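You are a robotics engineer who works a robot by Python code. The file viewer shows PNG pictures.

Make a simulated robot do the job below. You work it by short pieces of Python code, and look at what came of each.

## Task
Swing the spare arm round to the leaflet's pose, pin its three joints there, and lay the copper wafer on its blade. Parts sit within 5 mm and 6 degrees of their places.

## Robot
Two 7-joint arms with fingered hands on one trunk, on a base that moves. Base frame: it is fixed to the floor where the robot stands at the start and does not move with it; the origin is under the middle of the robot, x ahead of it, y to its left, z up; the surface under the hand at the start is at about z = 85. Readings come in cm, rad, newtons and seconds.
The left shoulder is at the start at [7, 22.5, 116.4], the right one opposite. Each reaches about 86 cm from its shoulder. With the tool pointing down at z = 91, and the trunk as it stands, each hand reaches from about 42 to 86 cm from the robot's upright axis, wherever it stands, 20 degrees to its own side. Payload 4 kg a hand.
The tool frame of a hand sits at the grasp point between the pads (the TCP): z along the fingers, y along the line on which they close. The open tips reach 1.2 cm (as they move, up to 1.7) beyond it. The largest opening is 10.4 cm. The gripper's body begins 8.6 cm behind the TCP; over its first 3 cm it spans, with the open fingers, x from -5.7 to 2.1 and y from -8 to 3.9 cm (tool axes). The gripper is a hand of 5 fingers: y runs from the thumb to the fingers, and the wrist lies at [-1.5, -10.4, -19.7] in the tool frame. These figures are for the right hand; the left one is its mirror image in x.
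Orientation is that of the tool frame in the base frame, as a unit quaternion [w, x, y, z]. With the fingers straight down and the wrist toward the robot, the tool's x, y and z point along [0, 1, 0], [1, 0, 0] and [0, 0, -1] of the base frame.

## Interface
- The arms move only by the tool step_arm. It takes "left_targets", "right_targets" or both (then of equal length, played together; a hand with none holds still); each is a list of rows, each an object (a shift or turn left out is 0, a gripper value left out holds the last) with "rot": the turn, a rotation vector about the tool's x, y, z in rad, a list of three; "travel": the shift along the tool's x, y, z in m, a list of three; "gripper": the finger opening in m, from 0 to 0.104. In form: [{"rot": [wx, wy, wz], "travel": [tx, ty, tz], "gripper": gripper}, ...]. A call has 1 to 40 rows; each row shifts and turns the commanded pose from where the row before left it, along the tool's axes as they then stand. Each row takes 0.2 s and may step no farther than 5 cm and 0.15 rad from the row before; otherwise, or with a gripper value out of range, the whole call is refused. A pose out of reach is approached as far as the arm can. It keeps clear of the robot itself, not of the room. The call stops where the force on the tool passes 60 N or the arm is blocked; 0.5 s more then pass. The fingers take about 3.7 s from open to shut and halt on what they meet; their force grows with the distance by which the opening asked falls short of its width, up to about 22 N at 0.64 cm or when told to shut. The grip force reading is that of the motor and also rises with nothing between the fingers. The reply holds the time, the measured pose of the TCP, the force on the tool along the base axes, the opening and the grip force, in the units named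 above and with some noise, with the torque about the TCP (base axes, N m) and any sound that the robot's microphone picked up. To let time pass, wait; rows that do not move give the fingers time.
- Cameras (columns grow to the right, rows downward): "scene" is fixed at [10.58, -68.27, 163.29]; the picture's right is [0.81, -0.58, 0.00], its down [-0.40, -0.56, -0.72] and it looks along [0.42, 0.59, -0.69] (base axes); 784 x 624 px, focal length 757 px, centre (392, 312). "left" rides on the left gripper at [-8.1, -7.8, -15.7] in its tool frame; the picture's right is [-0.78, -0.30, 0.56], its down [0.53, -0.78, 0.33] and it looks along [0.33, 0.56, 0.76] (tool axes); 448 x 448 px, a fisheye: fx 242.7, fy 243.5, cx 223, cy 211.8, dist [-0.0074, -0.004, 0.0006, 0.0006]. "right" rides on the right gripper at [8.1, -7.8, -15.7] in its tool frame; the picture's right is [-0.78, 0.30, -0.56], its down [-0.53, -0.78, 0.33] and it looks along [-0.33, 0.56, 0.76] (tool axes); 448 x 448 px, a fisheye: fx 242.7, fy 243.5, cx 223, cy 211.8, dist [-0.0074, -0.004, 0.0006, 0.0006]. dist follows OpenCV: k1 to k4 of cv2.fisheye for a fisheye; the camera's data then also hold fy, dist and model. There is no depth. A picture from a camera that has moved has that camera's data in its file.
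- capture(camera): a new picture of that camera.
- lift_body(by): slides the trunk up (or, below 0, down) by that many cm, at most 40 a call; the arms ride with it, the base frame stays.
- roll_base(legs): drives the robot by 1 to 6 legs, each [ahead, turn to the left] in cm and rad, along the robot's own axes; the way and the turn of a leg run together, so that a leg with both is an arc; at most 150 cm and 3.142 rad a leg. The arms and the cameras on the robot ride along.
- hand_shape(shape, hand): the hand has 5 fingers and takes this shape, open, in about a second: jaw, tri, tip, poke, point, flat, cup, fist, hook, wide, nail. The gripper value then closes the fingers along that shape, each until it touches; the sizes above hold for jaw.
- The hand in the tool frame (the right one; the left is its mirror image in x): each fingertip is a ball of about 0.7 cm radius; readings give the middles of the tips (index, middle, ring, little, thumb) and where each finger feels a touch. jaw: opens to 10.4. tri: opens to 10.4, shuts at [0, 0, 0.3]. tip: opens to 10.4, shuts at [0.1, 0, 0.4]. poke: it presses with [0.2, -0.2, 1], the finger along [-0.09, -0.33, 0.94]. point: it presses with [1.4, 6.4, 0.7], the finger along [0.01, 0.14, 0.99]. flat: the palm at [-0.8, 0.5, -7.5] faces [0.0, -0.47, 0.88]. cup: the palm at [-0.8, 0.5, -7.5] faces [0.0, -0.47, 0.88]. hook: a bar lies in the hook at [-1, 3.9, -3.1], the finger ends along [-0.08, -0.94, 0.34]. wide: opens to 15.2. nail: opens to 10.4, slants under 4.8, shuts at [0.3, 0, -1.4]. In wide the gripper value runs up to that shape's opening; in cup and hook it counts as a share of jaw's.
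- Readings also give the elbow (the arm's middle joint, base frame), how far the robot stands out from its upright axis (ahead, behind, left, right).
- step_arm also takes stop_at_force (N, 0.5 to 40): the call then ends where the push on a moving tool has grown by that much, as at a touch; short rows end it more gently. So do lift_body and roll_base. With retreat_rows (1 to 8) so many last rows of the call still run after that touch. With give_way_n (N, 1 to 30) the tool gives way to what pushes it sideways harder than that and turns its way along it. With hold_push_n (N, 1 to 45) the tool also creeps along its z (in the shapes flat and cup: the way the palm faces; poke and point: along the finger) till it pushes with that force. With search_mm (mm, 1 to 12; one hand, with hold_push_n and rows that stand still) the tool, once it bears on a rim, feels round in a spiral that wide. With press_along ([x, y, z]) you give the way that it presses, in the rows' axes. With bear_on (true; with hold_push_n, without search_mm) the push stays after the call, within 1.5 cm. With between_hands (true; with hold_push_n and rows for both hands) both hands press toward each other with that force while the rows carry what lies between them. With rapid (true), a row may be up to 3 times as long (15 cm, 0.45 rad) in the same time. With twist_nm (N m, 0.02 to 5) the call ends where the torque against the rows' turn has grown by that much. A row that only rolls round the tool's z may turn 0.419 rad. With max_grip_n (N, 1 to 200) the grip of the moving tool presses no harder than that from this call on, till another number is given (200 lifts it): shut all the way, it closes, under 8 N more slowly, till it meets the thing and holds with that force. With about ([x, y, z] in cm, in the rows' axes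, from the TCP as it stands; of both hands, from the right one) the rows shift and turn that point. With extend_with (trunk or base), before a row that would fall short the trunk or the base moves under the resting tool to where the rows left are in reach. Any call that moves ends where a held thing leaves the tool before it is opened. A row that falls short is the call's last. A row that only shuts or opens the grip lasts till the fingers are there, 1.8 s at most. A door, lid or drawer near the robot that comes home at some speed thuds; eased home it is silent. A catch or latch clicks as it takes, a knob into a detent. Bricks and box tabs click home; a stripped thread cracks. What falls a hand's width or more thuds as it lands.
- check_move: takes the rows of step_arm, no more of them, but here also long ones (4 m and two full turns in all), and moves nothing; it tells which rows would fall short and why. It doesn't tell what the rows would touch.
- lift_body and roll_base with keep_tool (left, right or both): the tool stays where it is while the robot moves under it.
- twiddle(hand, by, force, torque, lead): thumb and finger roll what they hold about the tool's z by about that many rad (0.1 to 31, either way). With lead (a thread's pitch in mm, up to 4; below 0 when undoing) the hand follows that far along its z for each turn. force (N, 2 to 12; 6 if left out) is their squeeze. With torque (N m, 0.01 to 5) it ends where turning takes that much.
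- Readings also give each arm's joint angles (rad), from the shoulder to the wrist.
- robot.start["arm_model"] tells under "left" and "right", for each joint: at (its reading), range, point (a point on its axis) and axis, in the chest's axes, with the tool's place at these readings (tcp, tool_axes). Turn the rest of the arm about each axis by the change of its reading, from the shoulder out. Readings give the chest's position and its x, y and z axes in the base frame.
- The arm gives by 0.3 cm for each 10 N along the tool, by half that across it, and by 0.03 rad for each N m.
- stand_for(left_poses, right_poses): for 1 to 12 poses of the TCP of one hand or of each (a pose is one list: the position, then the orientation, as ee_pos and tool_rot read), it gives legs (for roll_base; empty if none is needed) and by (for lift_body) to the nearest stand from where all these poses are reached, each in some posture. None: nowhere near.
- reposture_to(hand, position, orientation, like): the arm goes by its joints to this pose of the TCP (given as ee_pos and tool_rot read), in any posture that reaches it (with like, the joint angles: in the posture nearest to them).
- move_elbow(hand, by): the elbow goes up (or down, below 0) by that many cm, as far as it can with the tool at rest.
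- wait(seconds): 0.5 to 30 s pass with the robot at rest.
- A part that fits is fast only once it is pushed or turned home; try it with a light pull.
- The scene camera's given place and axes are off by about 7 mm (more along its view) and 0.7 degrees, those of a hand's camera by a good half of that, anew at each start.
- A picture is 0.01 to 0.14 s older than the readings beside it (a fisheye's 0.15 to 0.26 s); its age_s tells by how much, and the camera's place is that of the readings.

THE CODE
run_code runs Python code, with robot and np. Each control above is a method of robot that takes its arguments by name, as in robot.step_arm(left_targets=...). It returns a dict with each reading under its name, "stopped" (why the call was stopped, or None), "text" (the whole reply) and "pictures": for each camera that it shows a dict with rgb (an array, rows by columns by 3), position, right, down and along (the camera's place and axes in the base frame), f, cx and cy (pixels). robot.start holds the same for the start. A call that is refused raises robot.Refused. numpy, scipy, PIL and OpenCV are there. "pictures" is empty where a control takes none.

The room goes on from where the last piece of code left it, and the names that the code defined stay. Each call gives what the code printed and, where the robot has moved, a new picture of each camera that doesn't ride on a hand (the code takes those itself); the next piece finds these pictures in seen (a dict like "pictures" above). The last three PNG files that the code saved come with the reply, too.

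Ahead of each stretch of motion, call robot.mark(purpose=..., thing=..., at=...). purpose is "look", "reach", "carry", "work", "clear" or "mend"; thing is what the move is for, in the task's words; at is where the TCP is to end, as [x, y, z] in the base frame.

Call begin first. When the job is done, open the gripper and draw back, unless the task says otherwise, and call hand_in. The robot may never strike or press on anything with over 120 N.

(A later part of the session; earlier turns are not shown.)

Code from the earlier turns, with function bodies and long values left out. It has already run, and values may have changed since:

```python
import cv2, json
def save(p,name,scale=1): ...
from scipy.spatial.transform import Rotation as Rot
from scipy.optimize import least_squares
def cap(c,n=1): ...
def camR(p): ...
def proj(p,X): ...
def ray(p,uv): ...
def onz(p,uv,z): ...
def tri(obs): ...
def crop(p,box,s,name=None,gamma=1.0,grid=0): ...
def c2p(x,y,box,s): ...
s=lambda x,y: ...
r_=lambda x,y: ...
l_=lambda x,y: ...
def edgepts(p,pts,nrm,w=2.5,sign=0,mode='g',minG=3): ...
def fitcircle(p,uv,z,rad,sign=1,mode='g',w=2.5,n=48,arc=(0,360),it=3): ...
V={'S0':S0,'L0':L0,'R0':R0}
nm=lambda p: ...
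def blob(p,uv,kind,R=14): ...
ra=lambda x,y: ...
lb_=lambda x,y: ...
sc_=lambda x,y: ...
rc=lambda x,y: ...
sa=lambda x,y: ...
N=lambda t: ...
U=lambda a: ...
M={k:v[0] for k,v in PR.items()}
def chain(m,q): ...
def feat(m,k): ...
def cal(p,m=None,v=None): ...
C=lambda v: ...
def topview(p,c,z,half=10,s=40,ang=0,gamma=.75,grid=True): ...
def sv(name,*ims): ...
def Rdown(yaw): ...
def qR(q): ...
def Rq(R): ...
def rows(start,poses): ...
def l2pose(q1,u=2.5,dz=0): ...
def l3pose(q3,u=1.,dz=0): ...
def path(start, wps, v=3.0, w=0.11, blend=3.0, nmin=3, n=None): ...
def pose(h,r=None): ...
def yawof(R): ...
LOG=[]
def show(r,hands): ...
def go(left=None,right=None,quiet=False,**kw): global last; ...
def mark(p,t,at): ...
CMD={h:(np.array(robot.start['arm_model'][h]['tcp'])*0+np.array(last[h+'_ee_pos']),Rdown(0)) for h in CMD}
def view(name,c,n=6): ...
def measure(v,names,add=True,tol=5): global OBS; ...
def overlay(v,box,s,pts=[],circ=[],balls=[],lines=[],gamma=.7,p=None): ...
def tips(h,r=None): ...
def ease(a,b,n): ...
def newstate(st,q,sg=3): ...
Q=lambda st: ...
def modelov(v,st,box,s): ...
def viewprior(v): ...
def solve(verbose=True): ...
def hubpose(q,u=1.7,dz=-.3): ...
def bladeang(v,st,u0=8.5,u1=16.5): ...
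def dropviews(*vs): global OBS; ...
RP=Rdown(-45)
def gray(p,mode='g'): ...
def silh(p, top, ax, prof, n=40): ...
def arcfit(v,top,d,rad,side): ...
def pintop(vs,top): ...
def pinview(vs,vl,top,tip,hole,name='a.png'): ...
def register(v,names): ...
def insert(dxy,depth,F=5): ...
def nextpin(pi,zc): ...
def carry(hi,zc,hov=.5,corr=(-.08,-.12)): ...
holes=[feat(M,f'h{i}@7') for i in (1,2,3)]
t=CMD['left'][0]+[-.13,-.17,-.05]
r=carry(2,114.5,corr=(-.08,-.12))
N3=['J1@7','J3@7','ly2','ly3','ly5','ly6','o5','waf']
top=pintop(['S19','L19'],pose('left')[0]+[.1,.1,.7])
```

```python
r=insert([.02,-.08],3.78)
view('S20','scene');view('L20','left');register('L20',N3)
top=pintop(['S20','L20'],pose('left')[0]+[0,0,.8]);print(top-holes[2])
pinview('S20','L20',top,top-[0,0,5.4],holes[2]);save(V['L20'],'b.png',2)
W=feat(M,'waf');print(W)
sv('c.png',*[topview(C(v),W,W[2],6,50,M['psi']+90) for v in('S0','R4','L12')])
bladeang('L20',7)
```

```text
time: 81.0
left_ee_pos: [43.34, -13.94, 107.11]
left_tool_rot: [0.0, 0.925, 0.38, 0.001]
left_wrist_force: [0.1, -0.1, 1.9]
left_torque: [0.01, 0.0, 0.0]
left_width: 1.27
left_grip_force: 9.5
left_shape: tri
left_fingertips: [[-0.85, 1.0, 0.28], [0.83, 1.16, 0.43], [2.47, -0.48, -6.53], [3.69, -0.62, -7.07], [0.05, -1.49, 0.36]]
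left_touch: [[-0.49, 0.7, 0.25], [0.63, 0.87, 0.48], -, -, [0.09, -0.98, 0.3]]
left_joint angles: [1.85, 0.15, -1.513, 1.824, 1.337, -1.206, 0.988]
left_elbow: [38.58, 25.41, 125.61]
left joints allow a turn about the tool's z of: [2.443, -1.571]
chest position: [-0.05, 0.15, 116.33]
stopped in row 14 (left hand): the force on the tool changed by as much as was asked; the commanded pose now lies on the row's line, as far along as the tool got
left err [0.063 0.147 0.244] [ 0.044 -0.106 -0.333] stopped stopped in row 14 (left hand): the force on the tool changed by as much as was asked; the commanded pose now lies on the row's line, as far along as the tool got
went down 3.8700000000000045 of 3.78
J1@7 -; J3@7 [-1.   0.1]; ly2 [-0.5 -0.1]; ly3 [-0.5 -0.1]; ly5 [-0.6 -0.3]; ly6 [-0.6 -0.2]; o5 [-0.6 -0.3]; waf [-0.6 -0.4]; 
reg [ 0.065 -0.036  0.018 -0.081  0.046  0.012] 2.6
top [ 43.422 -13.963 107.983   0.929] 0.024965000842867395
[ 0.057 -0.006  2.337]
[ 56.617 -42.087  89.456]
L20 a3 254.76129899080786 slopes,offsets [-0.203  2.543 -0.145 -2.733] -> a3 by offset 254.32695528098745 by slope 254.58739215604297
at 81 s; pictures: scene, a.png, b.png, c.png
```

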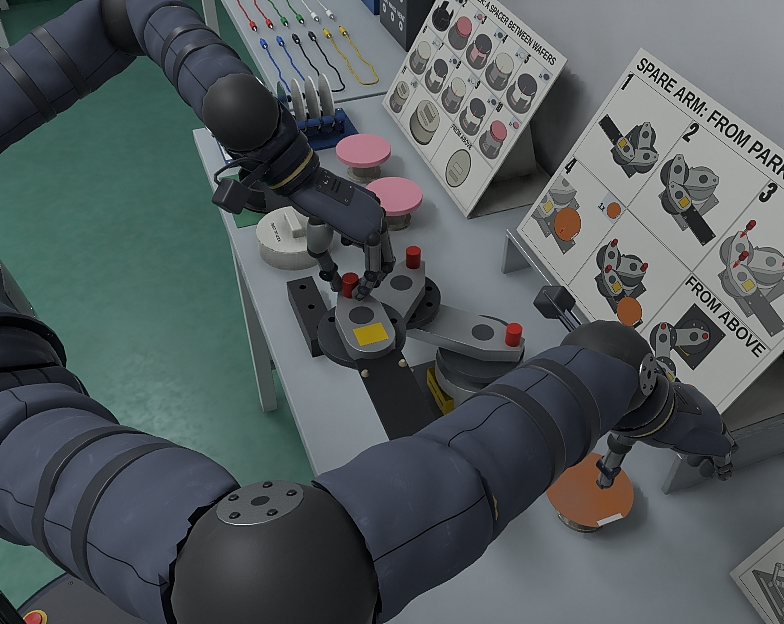

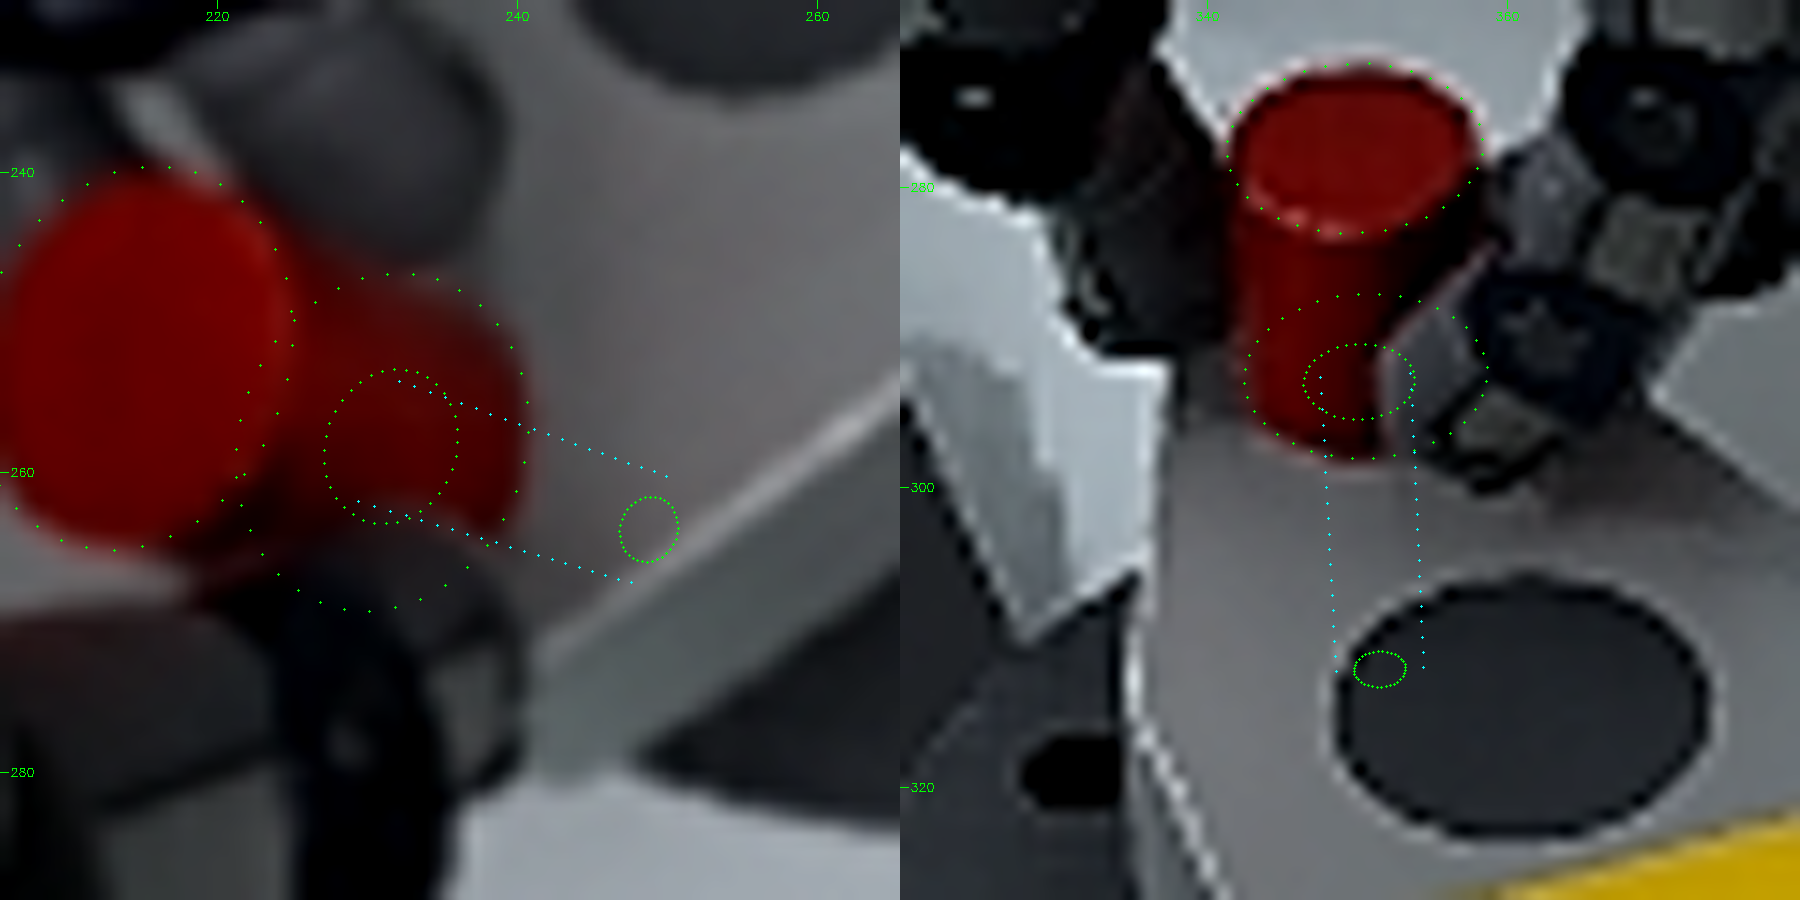

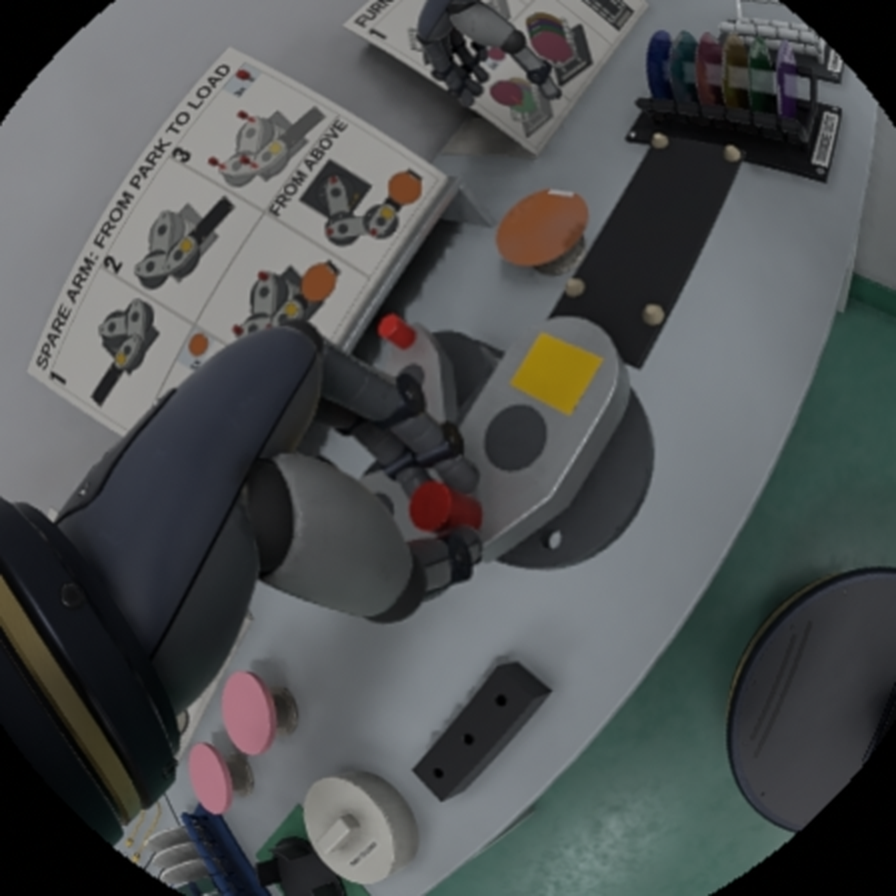

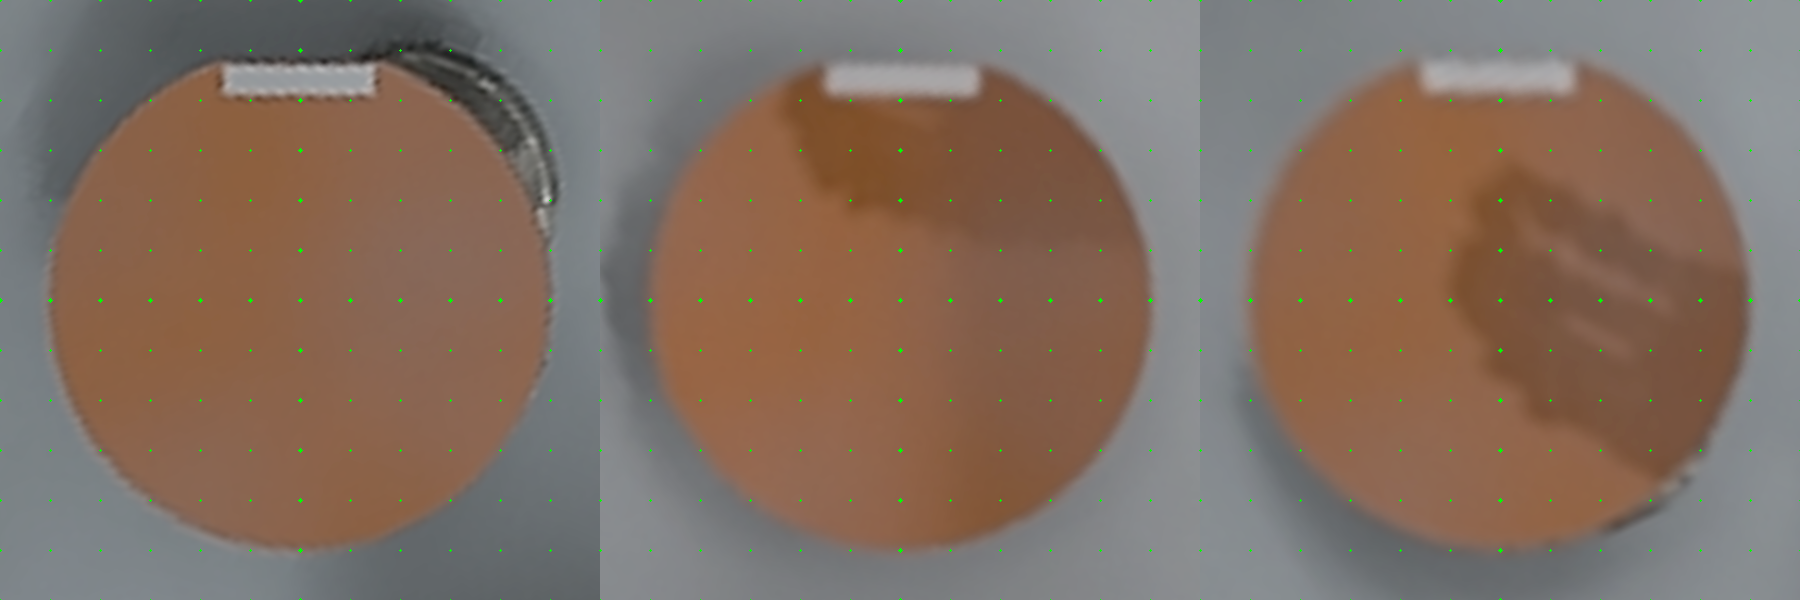

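```python
RW=Rdown(M['psi']-180)
WOFF=-RW.apply([-.22,0,.27])
p0=CMD['left'][0];lp=(np.array([46,-2,114.]),Rdown(-65))
J,A=chain(M,Q(7));a3=254.35;B=J[2]+12.5*U(a3)-[0,0,1.2];RB=Rdown(a3+90);print(B)
print(robot.check_move(right_targets=rows(CMD['right'],[(W+WOFF+[0,0,4],RW),(W+WOFF,RW),(np.r_[W[:2],108],RW),(B+WOFF+[0,0,3],RB),(B+WOFF,RB)]))['text'])
mark('clear','pin',lp[0])
r=go(left=[(p0,RP,3.6)]+path(CMD['left'],[(p0+[0,0,5.5],RP,6.),lp],v=2.5,blend=2.5),quiet=True)
mark('reach','copper wafer',W+WOFF)
last=robot.hand_shape(shape='wide',hand='right');print(last['right_width'],last['right_fingertips'])
r=go(right=path(CMD['right'],[(W+WOFF+[0,0,3],RW,12.)],v=2))
view('S21','scene');view('R21','right');view('L21','left')
register('R21',['waf','o5','ly5','ly6','scrFR','scrNR'])
bl=[(t,.65) for t in tips('right')]
sv('a.png',overlay('R21',(110,170,310,370),4,circ=[(W,5)],balls=bl),overlay('S21',(510,400,670,560),5,circ=[(W,5)],balls=bl));save(V['L21'],'b.png',2)
```

```text
[ 38.998 -29.646 104.446]
every row is in reach
right fingertips at the last pose, as now bent (base frame): [[43.7, -30.1, 104.5], [43.2, -31.7, 104.5], [42.8, -33.2, 104.9], [42.6, -34.8, 106.4], [34.4, -28.1, 104.5]]
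left err [-0.06 -0.02  0.05] [0.087 0.137 0.182] stopped None
14.82 [[0.61, 8.21, -1.37], [-1.05, 8.24, -1.23], [-2.79, 8.04, -1.36], [-4.45, 7.5, -3.44], [-0.07, -8.28, -1.28]]
time: 86.6
right_ee_pos: [56.7, -41.87, 92.8]
right_tool_rot: [0.001, 0.794, 0.609, 0.001]
right_wrist_force: [0.9, -0.1, 0.9]
right_torque: [0.0, 0.0, -0.01]
right_width: 11.96
right_grip_force: 0.0
right_shape: wide
right_fingertips: [[0.66, 6.57, -0.13], [-1.1, 6.73, -0.09], [-2.62, 6.8, -0.37], [-4.18, 5.97, -2.08], [-0.05, -6.73, -0.29]]
right_joint angles: [-0.74, 2.182, 0.278, 1.789, 1.19, -0.574, 1.243]
right_elbow: [21.56, -49.26, 129.46]
right joints allow a turn about the tool's z of: [1.745, -0.175]
chest position: [-0.07, 0.07, 116.45]
right err [0.026 0.004 0.074] [-0.021 -0.161  0.033] stopped None
waf [-0.7  1.9]; o5 [-0.8  1.9]; ly5 [-1.   1.7]; ly6 [-0.9  1.7]; scrFR [-0.5  1.4]; scrNR [0.  1.7]; 
reg [ 0.066 -0.134 -0.04   0.104  0.023  0.037] 5.5
at 87 s; pictures: scene, a.png, b.png
```

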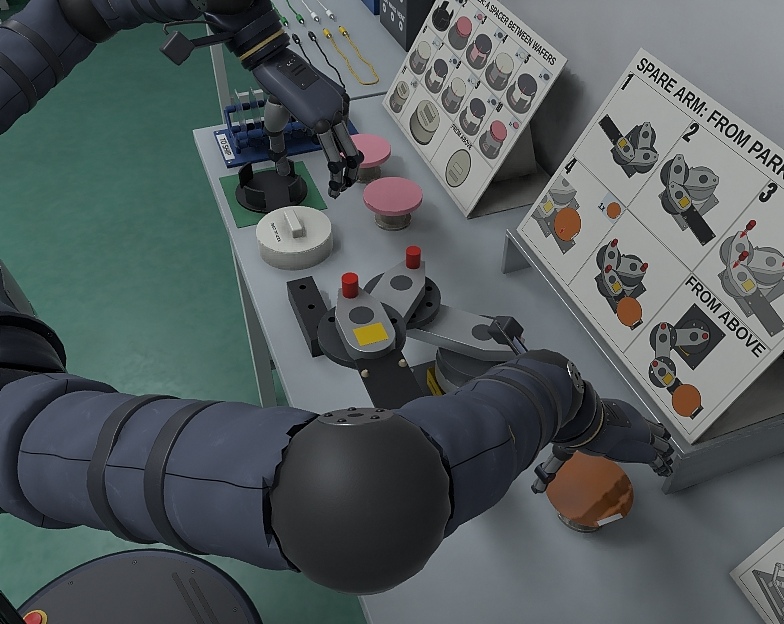

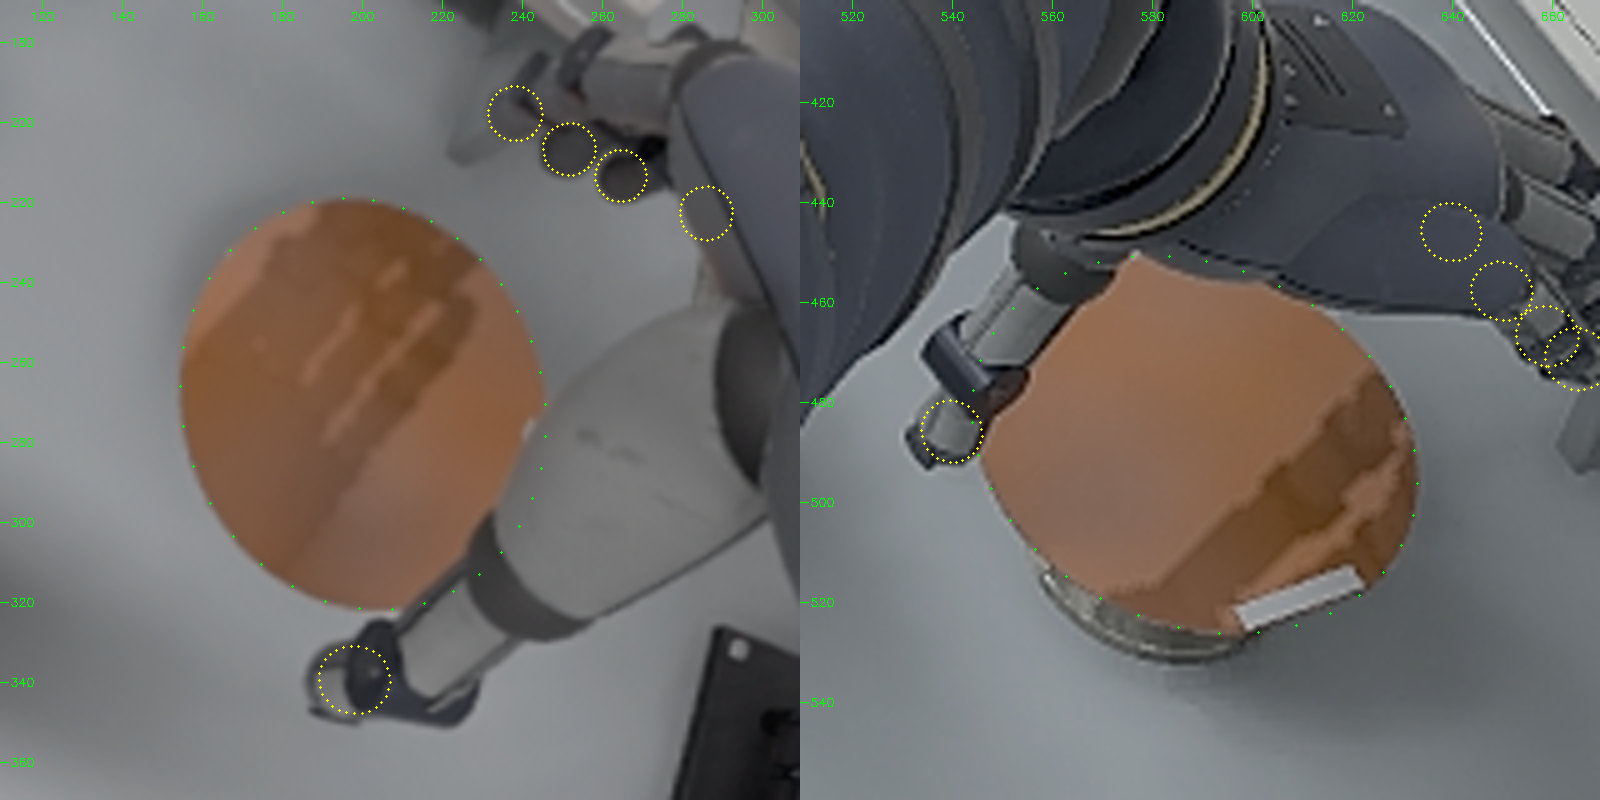

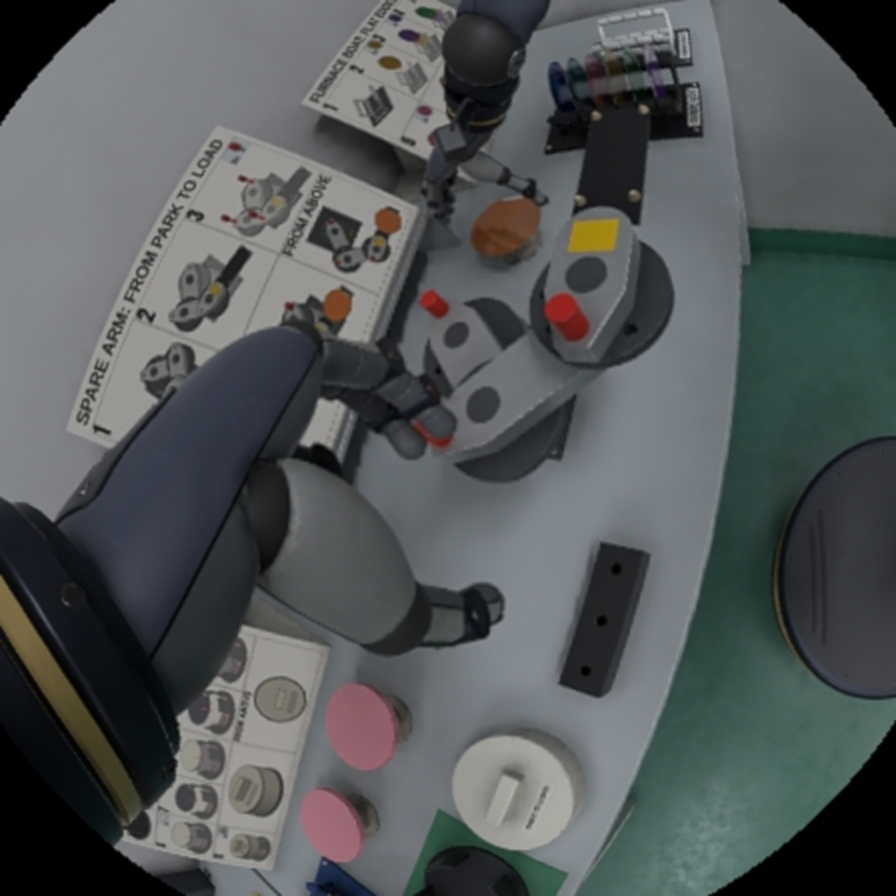

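```python
WOFF=-RW.apply([-.22,0,.17])
g=(W+WOFF,RW)
r=go(right=path(CMD['right'],[(*g,11.2)],v=1.2),max_grip_n=5)
view('S22','scene');view('R22','right');view('L22','left')
register('R22',['waf','ly6','scrFR','scrNR'])
register('L22',['J1@7','J2@7','J3@7','ly2','ly3','ly6','o5'])
bl=[(t,.65) for t in tips('right')];print(tips('right')-W)
sv('a.png',overlay('R22',(110,170,310,370),4,circ=[(W,5)],balls=bl),overlay('S22',(510,400,670,560),5,circ=[(W,5)],balls=bl))
sv('b.png',overlay('L22',(200,75,300,145),12,circ=[(W,5)],balls=bl))
```

```text
time: 88.1
right_ee_pos: [56.69, -41.73, 89.81]
right_tool_rot: [0.001, 0.794, 0.609, 0.001]
right_wrist_force: [0.6, -0.3, 0.6]
right_torque: [-0.03, 0.01, -0.02]
right_width: 11.13
right_grip_force: 0.0
right_shape: wide
right_fingertips: [[0.68, 6.08, 0.05], [-1.07, 6.3, 0.17], [-2.66, 6.43, -0.19], [-4.35, 5.79, -1.88], [0.05, -6.19, 0.11]]
right_joint angles: [-0.843, 2.173, 0.311, 1.773, 1.072, -0.55, 1.342]
right_elbow: [22.7, -49.27, 127.71]
right joints allow a turn about the tool's z of: [1.571, -0.175]
chest position: [-0.07, 0.07, 116.45]
right err [0.016 0.144 0.184] [-0.021 -0.161  0.033] stopped None
waf [-1.   1.2]; ly6 [-0.8  0.3]; scrFR [-1.1  0.8]; scrNR [-1.2  1.1]; 
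reg [ 0.07  -0.066  0.066  0.035  0.039  0.005] 2.0
J1@7 [-0.4 -0.9]; J2@7 [-0.4 -1. ]; J3@7 [-0.5 -0.9]; ly2 [-0.1 -0.6]; ly3 [-0.1 -0.4]; ly6 [-0.3 -0.6]; o5 [-0.2 -0.7]; 
reg [ 0.036  0.076 -0.048 -0.1    0.028  0.009] 3.6
[[ 6.122 -0.562  0.321]
 [ 5.881 -2.31   0.201]
 [ 5.593 -3.879  0.561]
 [ 4.532 -5.345  2.249]
 [-5.892  2.01   0.227]]
at 88 s; pictures: scene, a.png, b.png
```

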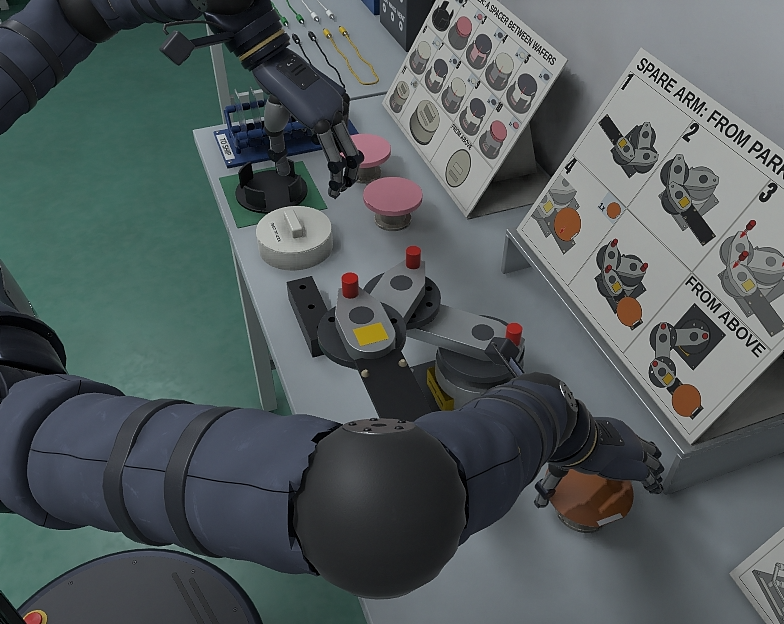

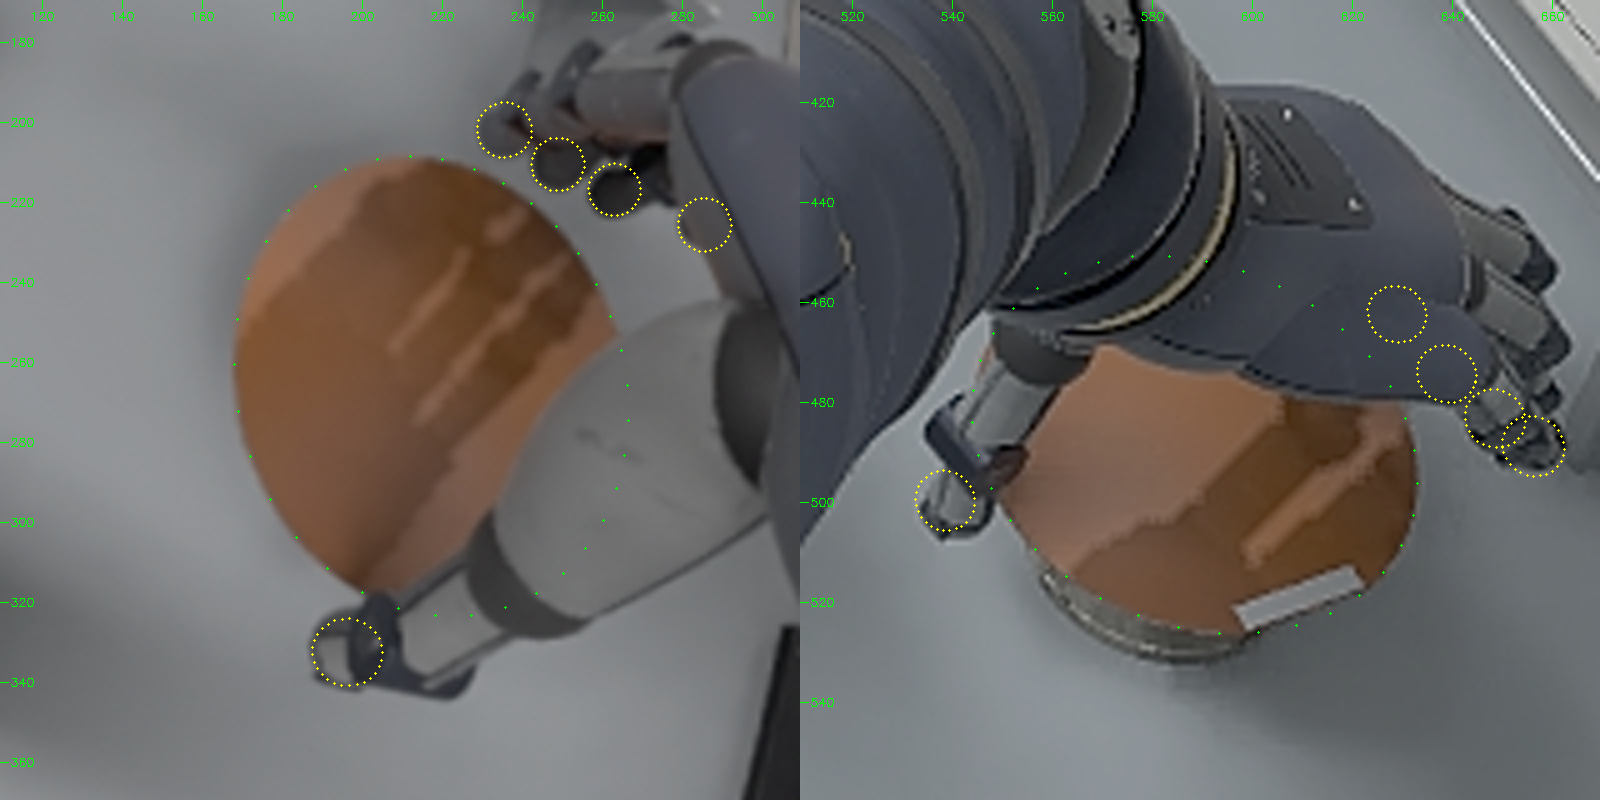

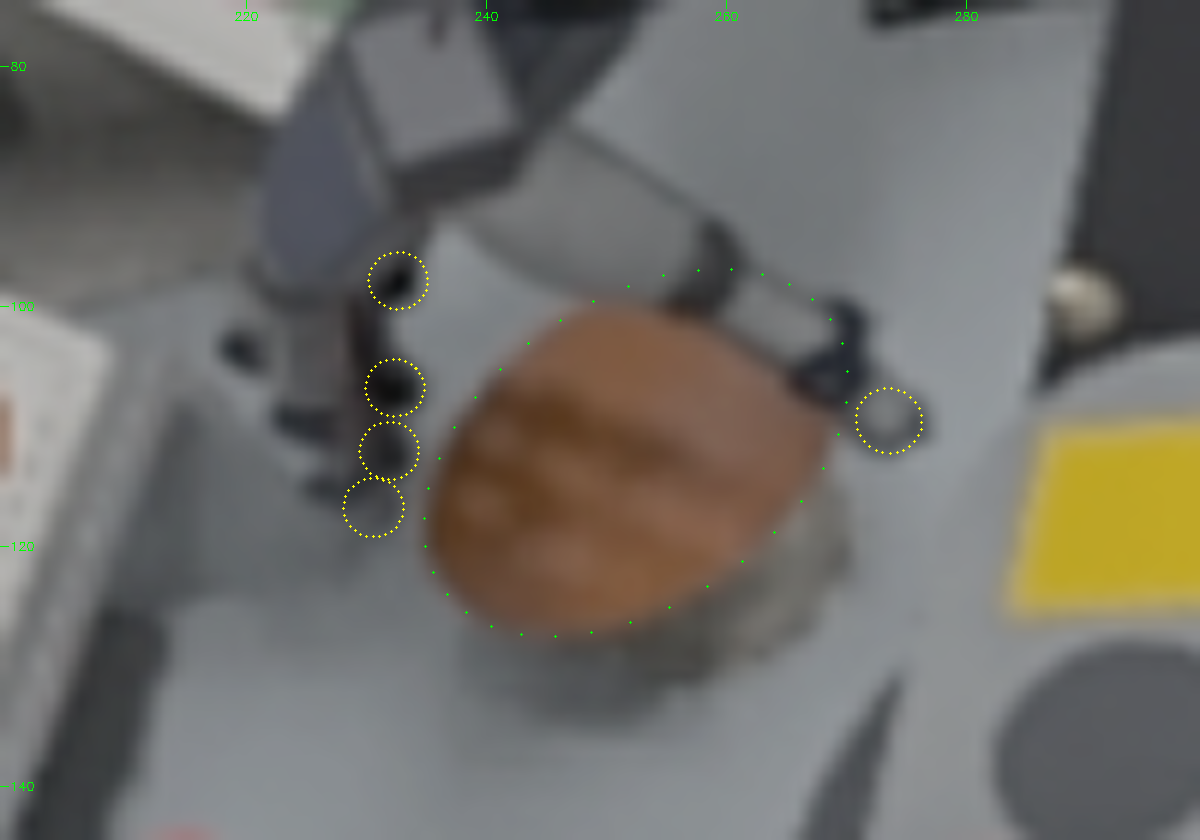

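```python
t=CMD['right'][0]+[0,-.03,-.13]
r=go(right=[(t,RW),(t,RW,8.5)],max_grip_n=5)
view('S23','scene');view('R23','right')
register('R23',['ly6','scrFR','scrNR'])
bl=[(t,.65) for t in tips('right')];print(tips('right')-W)
sv('a.png',overlay('R23',(110,170,310,370),4,circ=[(W,5)],balls=bl),overlay('S23',(510,400,670,560),5,circ=[(W,5)],balls=bl))
```

```text
time: 89.4
right_ee_pos: [56.71, -41.73, 89.76]
right_tool_rot: [0.0, 0.794, 0.609, 0.001]
right_wrist_force: [0.1, -0.9, 1.8]
right_torque: [-0.03, 0.03, -0.01]
right_width: 8.88
right_grip_force: 4.2
right_shape: wide
right_fingertips: [[0.61, 4.96, 0.37], [-1.08, 5.02, 0.37], [-2.72, 4.57, 0.03], [-4.16, 4.56, -1.28], [-0.02, -5.98, 0.18]]
right_touch: [[0.64, 4.47, -0.01], [-1.06, 4.56, -0.01], [-2.55, 4.12, -0.06], -, [0.03, -5.45, 0.27]]
right_joint angles: [-0.845, 2.173, 0.312, 1.772, 1.072, -0.55, 1.342]
right_elbow: [22.72, -49.35, 127.75]
right joints allow a turn about the tool's z of: [1.571, -0.175]
chest position: [-0.08, 0.08, 116.46]
right err [0.036 0.174 0.264] [ 0.07  -0.091  0.033] stopped None
ly6 [-0.8  0.1]; scrFR [-1.6  0.7]; scrNR [-1.4  1.1]; 
reg [ 0.067 -0.053  0.089  0.02   0.053  0.023] 2.5
[[ 5.042 -0.339 -0.059]
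 [ 4.662 -1.987 -0.062]
 [ 3.802 -3.455  0.275]
 [ 3.417 -4.845  1.583]
 [-5.688  1.888  0.117]]
at 89 s; pictures: scene, a.png
```

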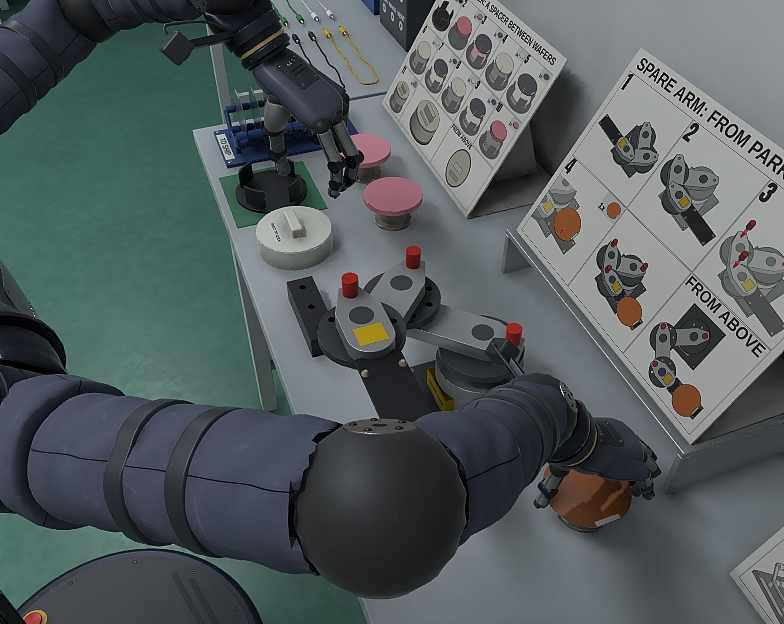

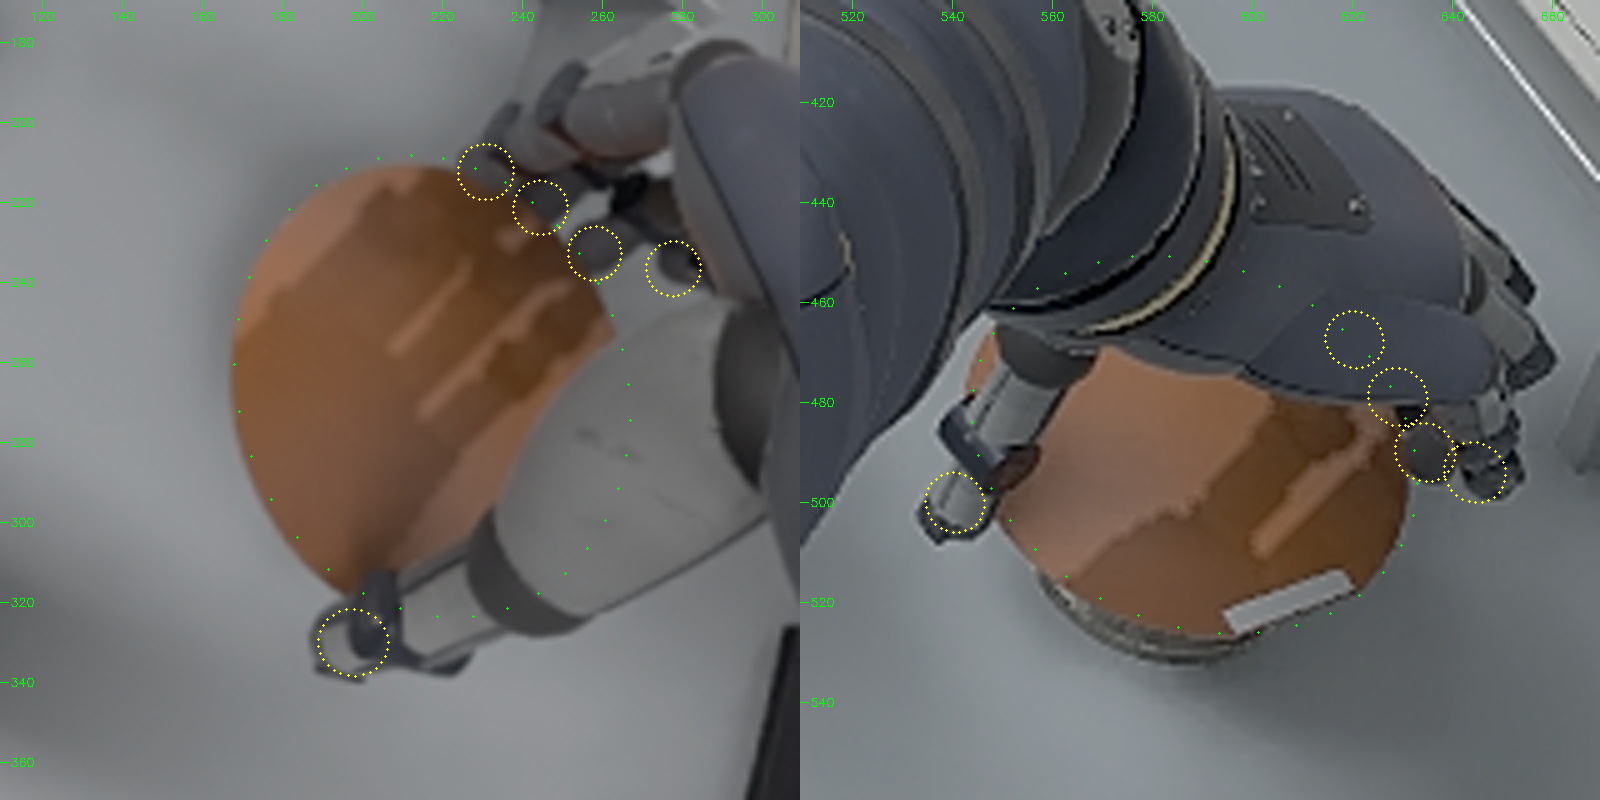

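```python
mark('carry','copper wafer',B+WOFF)
p0=CMD['right'][0]
r=go(right=[(p0+[0,0,d],RW) for d in (.2,.6,1.2,1.9,2.5)])
view('S24','scene');view('R24','right');view('L24','left')
NL=['J1@7','J2@7','J3@7','ly2','ly3','ly6','o5']
register('R24',['ly6','o5','scrFR','scrNR']);register('L24',NL)
def wafpts(c,tl,a):
    R=Rot.from_rotvec([tl[0],tl[1],0]);return c+R.apply(5*np.c_[np.cos(a),np.sin(a),0*a]),R
def fitwafer(vs,c,tl=np.zeros(2),w0=6):
    a=np.radians(np.arange(280,590,4.));Cs={v:C(v) for v in vs}
    for w in (w0,3,2):
        D={}
        for v in vs:
            q=proj(Cs[v],wafpts(c,tl,a)[0]);T=proj(Cs[v],wafpts(c,tl,a+.001)[0])-q;n=np.c_[T[:,1],-T[:,0]];n/=np.linalg.norm(n,axis=1)[:,None];n*=np.sign(np.sum(n*(q-q.mean(0)),1))[:,None]
            e,ok=edgepts(Cs[v],q,n,w,-1,'rb',minG=10);D[v]=(a[ok],e[ok],n[ok])
        f=least_squares(lambda x:np.concatenate([np.sum((proj(Cs[v],wafpts(x[:3],x[3:],D[v][0])[0])-D[v][1])*D[v][2],1) for v in vs]),np.r_[c,tl],loss='cauchy',f_scale=.5 if w<5 else 1.5)
        c,tl=f.x[:3],f.x[3:]
    print('wafer',c,'tilt',np.degrees(tl),'med',np.median(np.abs(f.fun)),[len(D[v][0]) for v in vs]);return c,tl
print(fitwafer(['S21','R21'],W))
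p,R=pose('right');c,tl=fitwafer(['S24','R24','L24'],p+R.apply([-.3,-.45,.15]));print(R.inv().apply(c-p))
P_=wafpts(c,tl,np.radians(np.arange(0,360,10.)))[0];bl=[(t,.65) for t in tips('right')]
sv('a.png',overlay('R24',(110,170,310,370),4,pts=P_,balls=bl),overlay('S24',(510,400,670,560),5,pts=P_,balls=bl))
sv('b.png',overlay('L24',(200,75,300,145),12,pts=P_,balls=bl))
```

```text
time: 90.4
right_ee_pos: [56.7, -41.78, 90.89]
right_tool_rot: [0.0, 0.794, 0.609, 0.001]
right_wrist_force: [1.0, -0.7, 0.9]
right_torque: [-0.01, 0.01, -0.01]
right_width: 8.95
right_grip_force: 0.2
right_shape: wide
right_fingertips: [[0.54, 4.93, 0.36], [-1.02, 4.89, 0.41], [-2.71, 4.99, -0.07], [-4.3, 5.15, -1.58], [0.07, -5.21, 0.41]]
right_joint angles: [-0.801, 2.175, 0.297, 1.778, 1.121, -0.559, 1.3]
right_elbow: [22.22, -49.33, 128.34]
right joints allow a turn about the tool's z of: [1.571, -0.175]
chest position: [-0.09, 0.09, 116.45]
stopped in row 4 (right hand): the held thing left the tool; the commanded pose is now the measured one
right err [ 0.026  0.124 -1.106] [ 0.07  -0.091  0.033] stopped stopped in row 4 (right hand): the held thing left the tool; the commanded pose is now the measured one
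ly6 [ 1.9 -0.9]; o5 [ 1.7 -1.1]; scrFR [ 0.2 -0.4]; scrNR [-1.   0.9]; 
reg [-0.139  0.011  0.172  0.041 -0.008 -0.081] 8.8
J1@7 [-0.4 -0.9]; J2@7 [-0.4 -0.8]; J3@7 [-0.4 -0.8]; ly2 [-0.2 -0.6]; ly3 [-0.1 -0.5]; ly6 [-0.3 -0.6]; o5 [-0.3 -0.7]; 
reg [ 0.025  0.059 -0.015 -0.101  0.045  0.001] 3.0
wafer [ 56.608 -42.1    89.455] tilt [-0.348  0.234] med 0.0998059569125522 [55, 70]
(array([ 56.608, -42.1  ,  89.455]), array([-0.006,  0.004]))
wafer [ 55.534 -41.879  89.56 ] tilt [-1.701 -1.423] med 0.15952710593684905 [55, 70, 77]
[-0.399 -1.102  1.328]
at 90 s; pictures: scene, a.png, b.png
```

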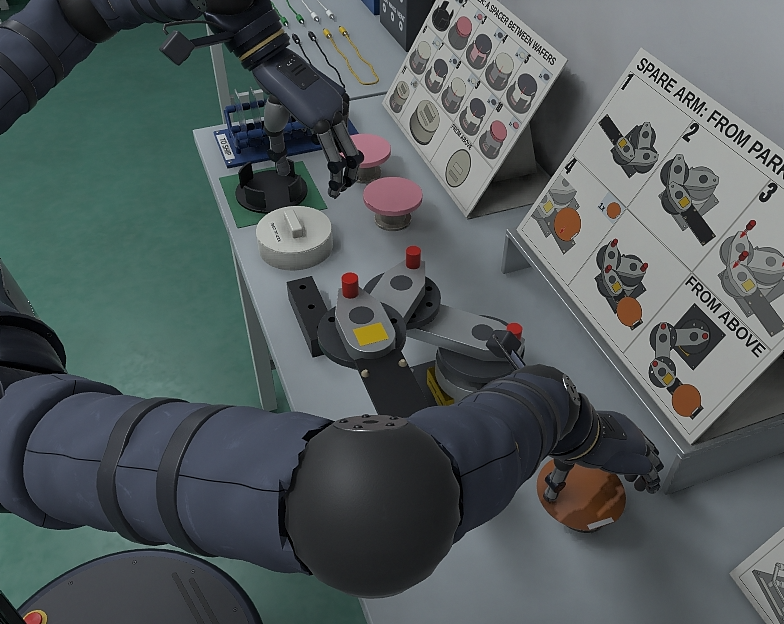

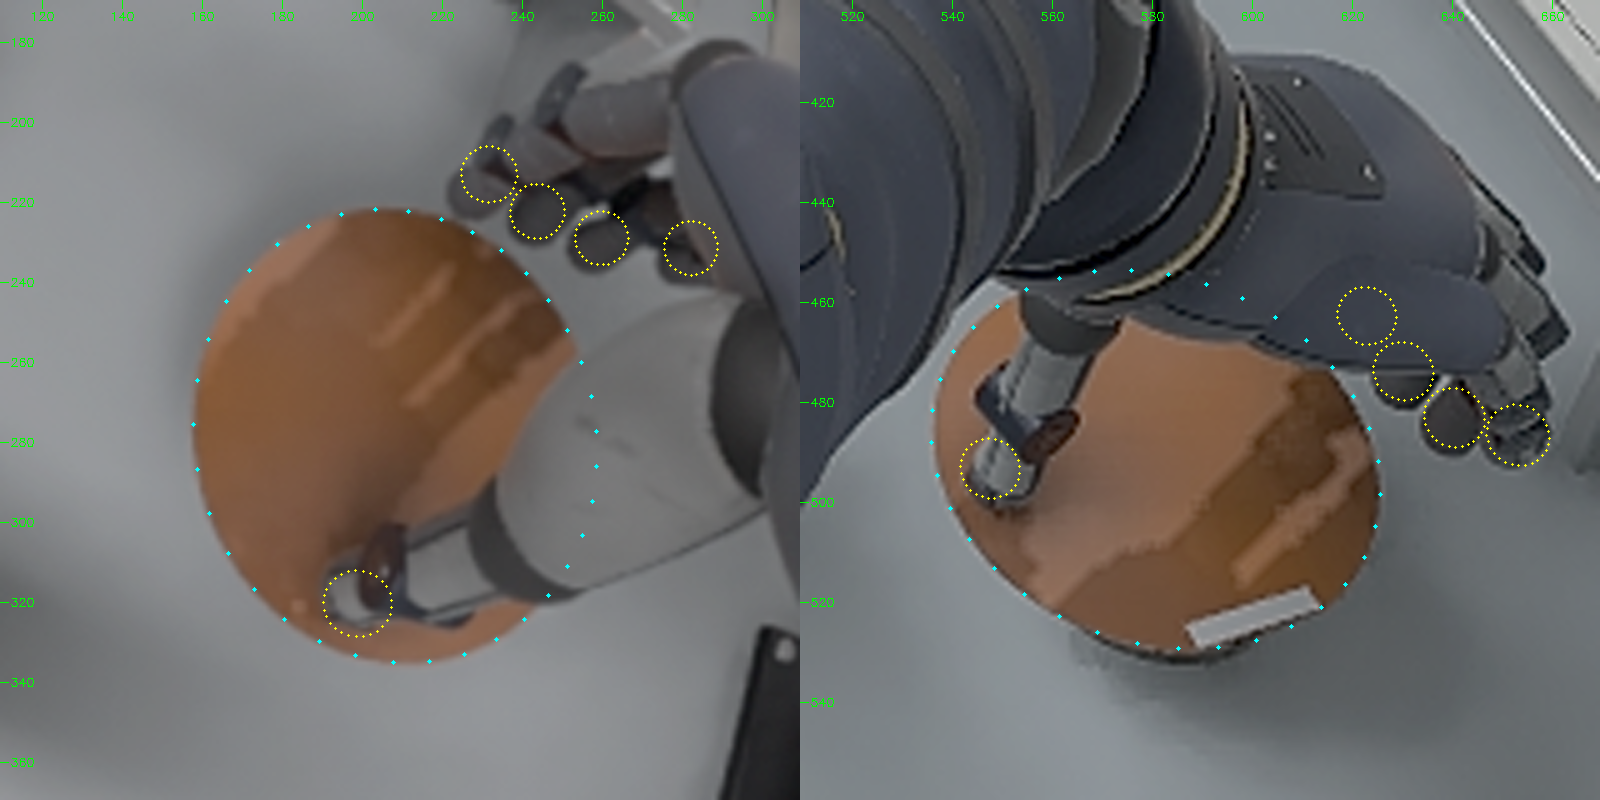

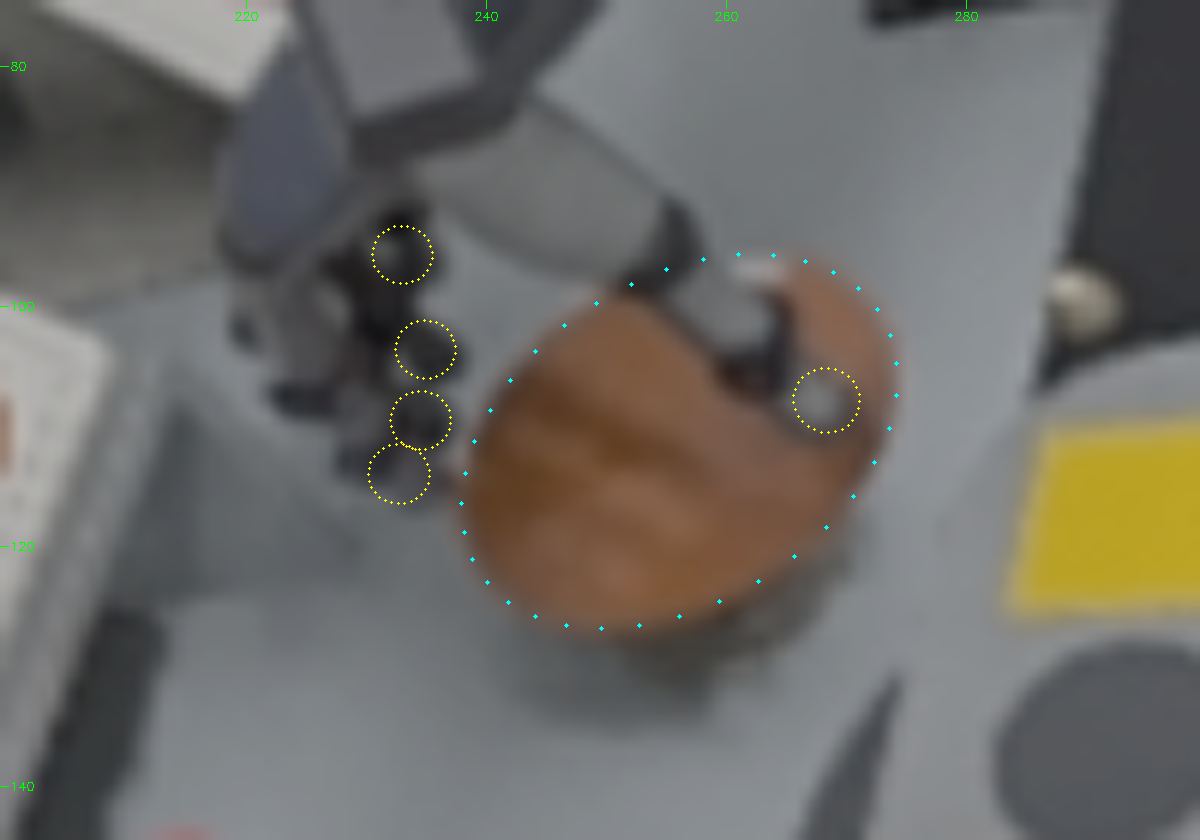

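```python
def sideview(v,tp,x=0,s=45,yr=(-9,9),zr=(-9,3),bl=None):
    p=C(v);yy,zz=np.meshgrid(np.arange(yr[0],yr[1],1/s),np.arange(zr[0],zr[1],1/s))
    X=tp[0]+np.stack([0*yy+x,yy,zz],-1)@tp[1].as_matrix().T;q=proj(p,X).astype(np.float32)
    im=cv2.remap(p['rgb'],q[...,0],q[...,1],cv2.INTER_CUBIC);im=(255*(im/255.)**.6).astype(np.uint8)
    for i in range(yr[0],yr[1]):
        for j in range(zr[0],zr[1]): cv2.circle(im,(int((i-yr[0])*s),int((j-zr[0])*s)),2 if i==0 or j==0 else 1,(0,255,0),-1)
    return im
tpR=V['R4']['tool'];tpL=pose('left',robot.start)
sv('a.png',sideview('L12',tpR),sideview('S1',tpL))
sv('b.png',sideview('S24',pose('left')),sideview('L24',pose('right')))
sv('c.png',crop(V['L5'],(290,75,370,155),9,None,.7),crop(V['L20'],(235,80,315,160),9,None,.7))
for r in LOG[-4:]: print(r['text'].split('\n')[-1], r['right_width'],r['right_grip_force'])
```

```text
chest axes: [[1.0, 0.0, -0.0002], [0.0, 1.0, 0.0002], [0.0002, -0.0002, 1.0]] 11.96 0.0
chest axes: [[1.0, 0.0, -0.0002], [0.0, 1.0, 0.0002], [0.0002, -0.0002, 1.0]] 11.13 0.0
chest axes: [[1.0, 0.0, -0.0001], [0.0, 1.0, 0.0], [0.0001, 0.0, 1.0]] 8.88 4.2
stopped in row 4 (right hand): the held thing left the tool; the commanded pose is now the measured one 8.95 0.2
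at 90 s; pictures: a.png, b.png, c.png
```

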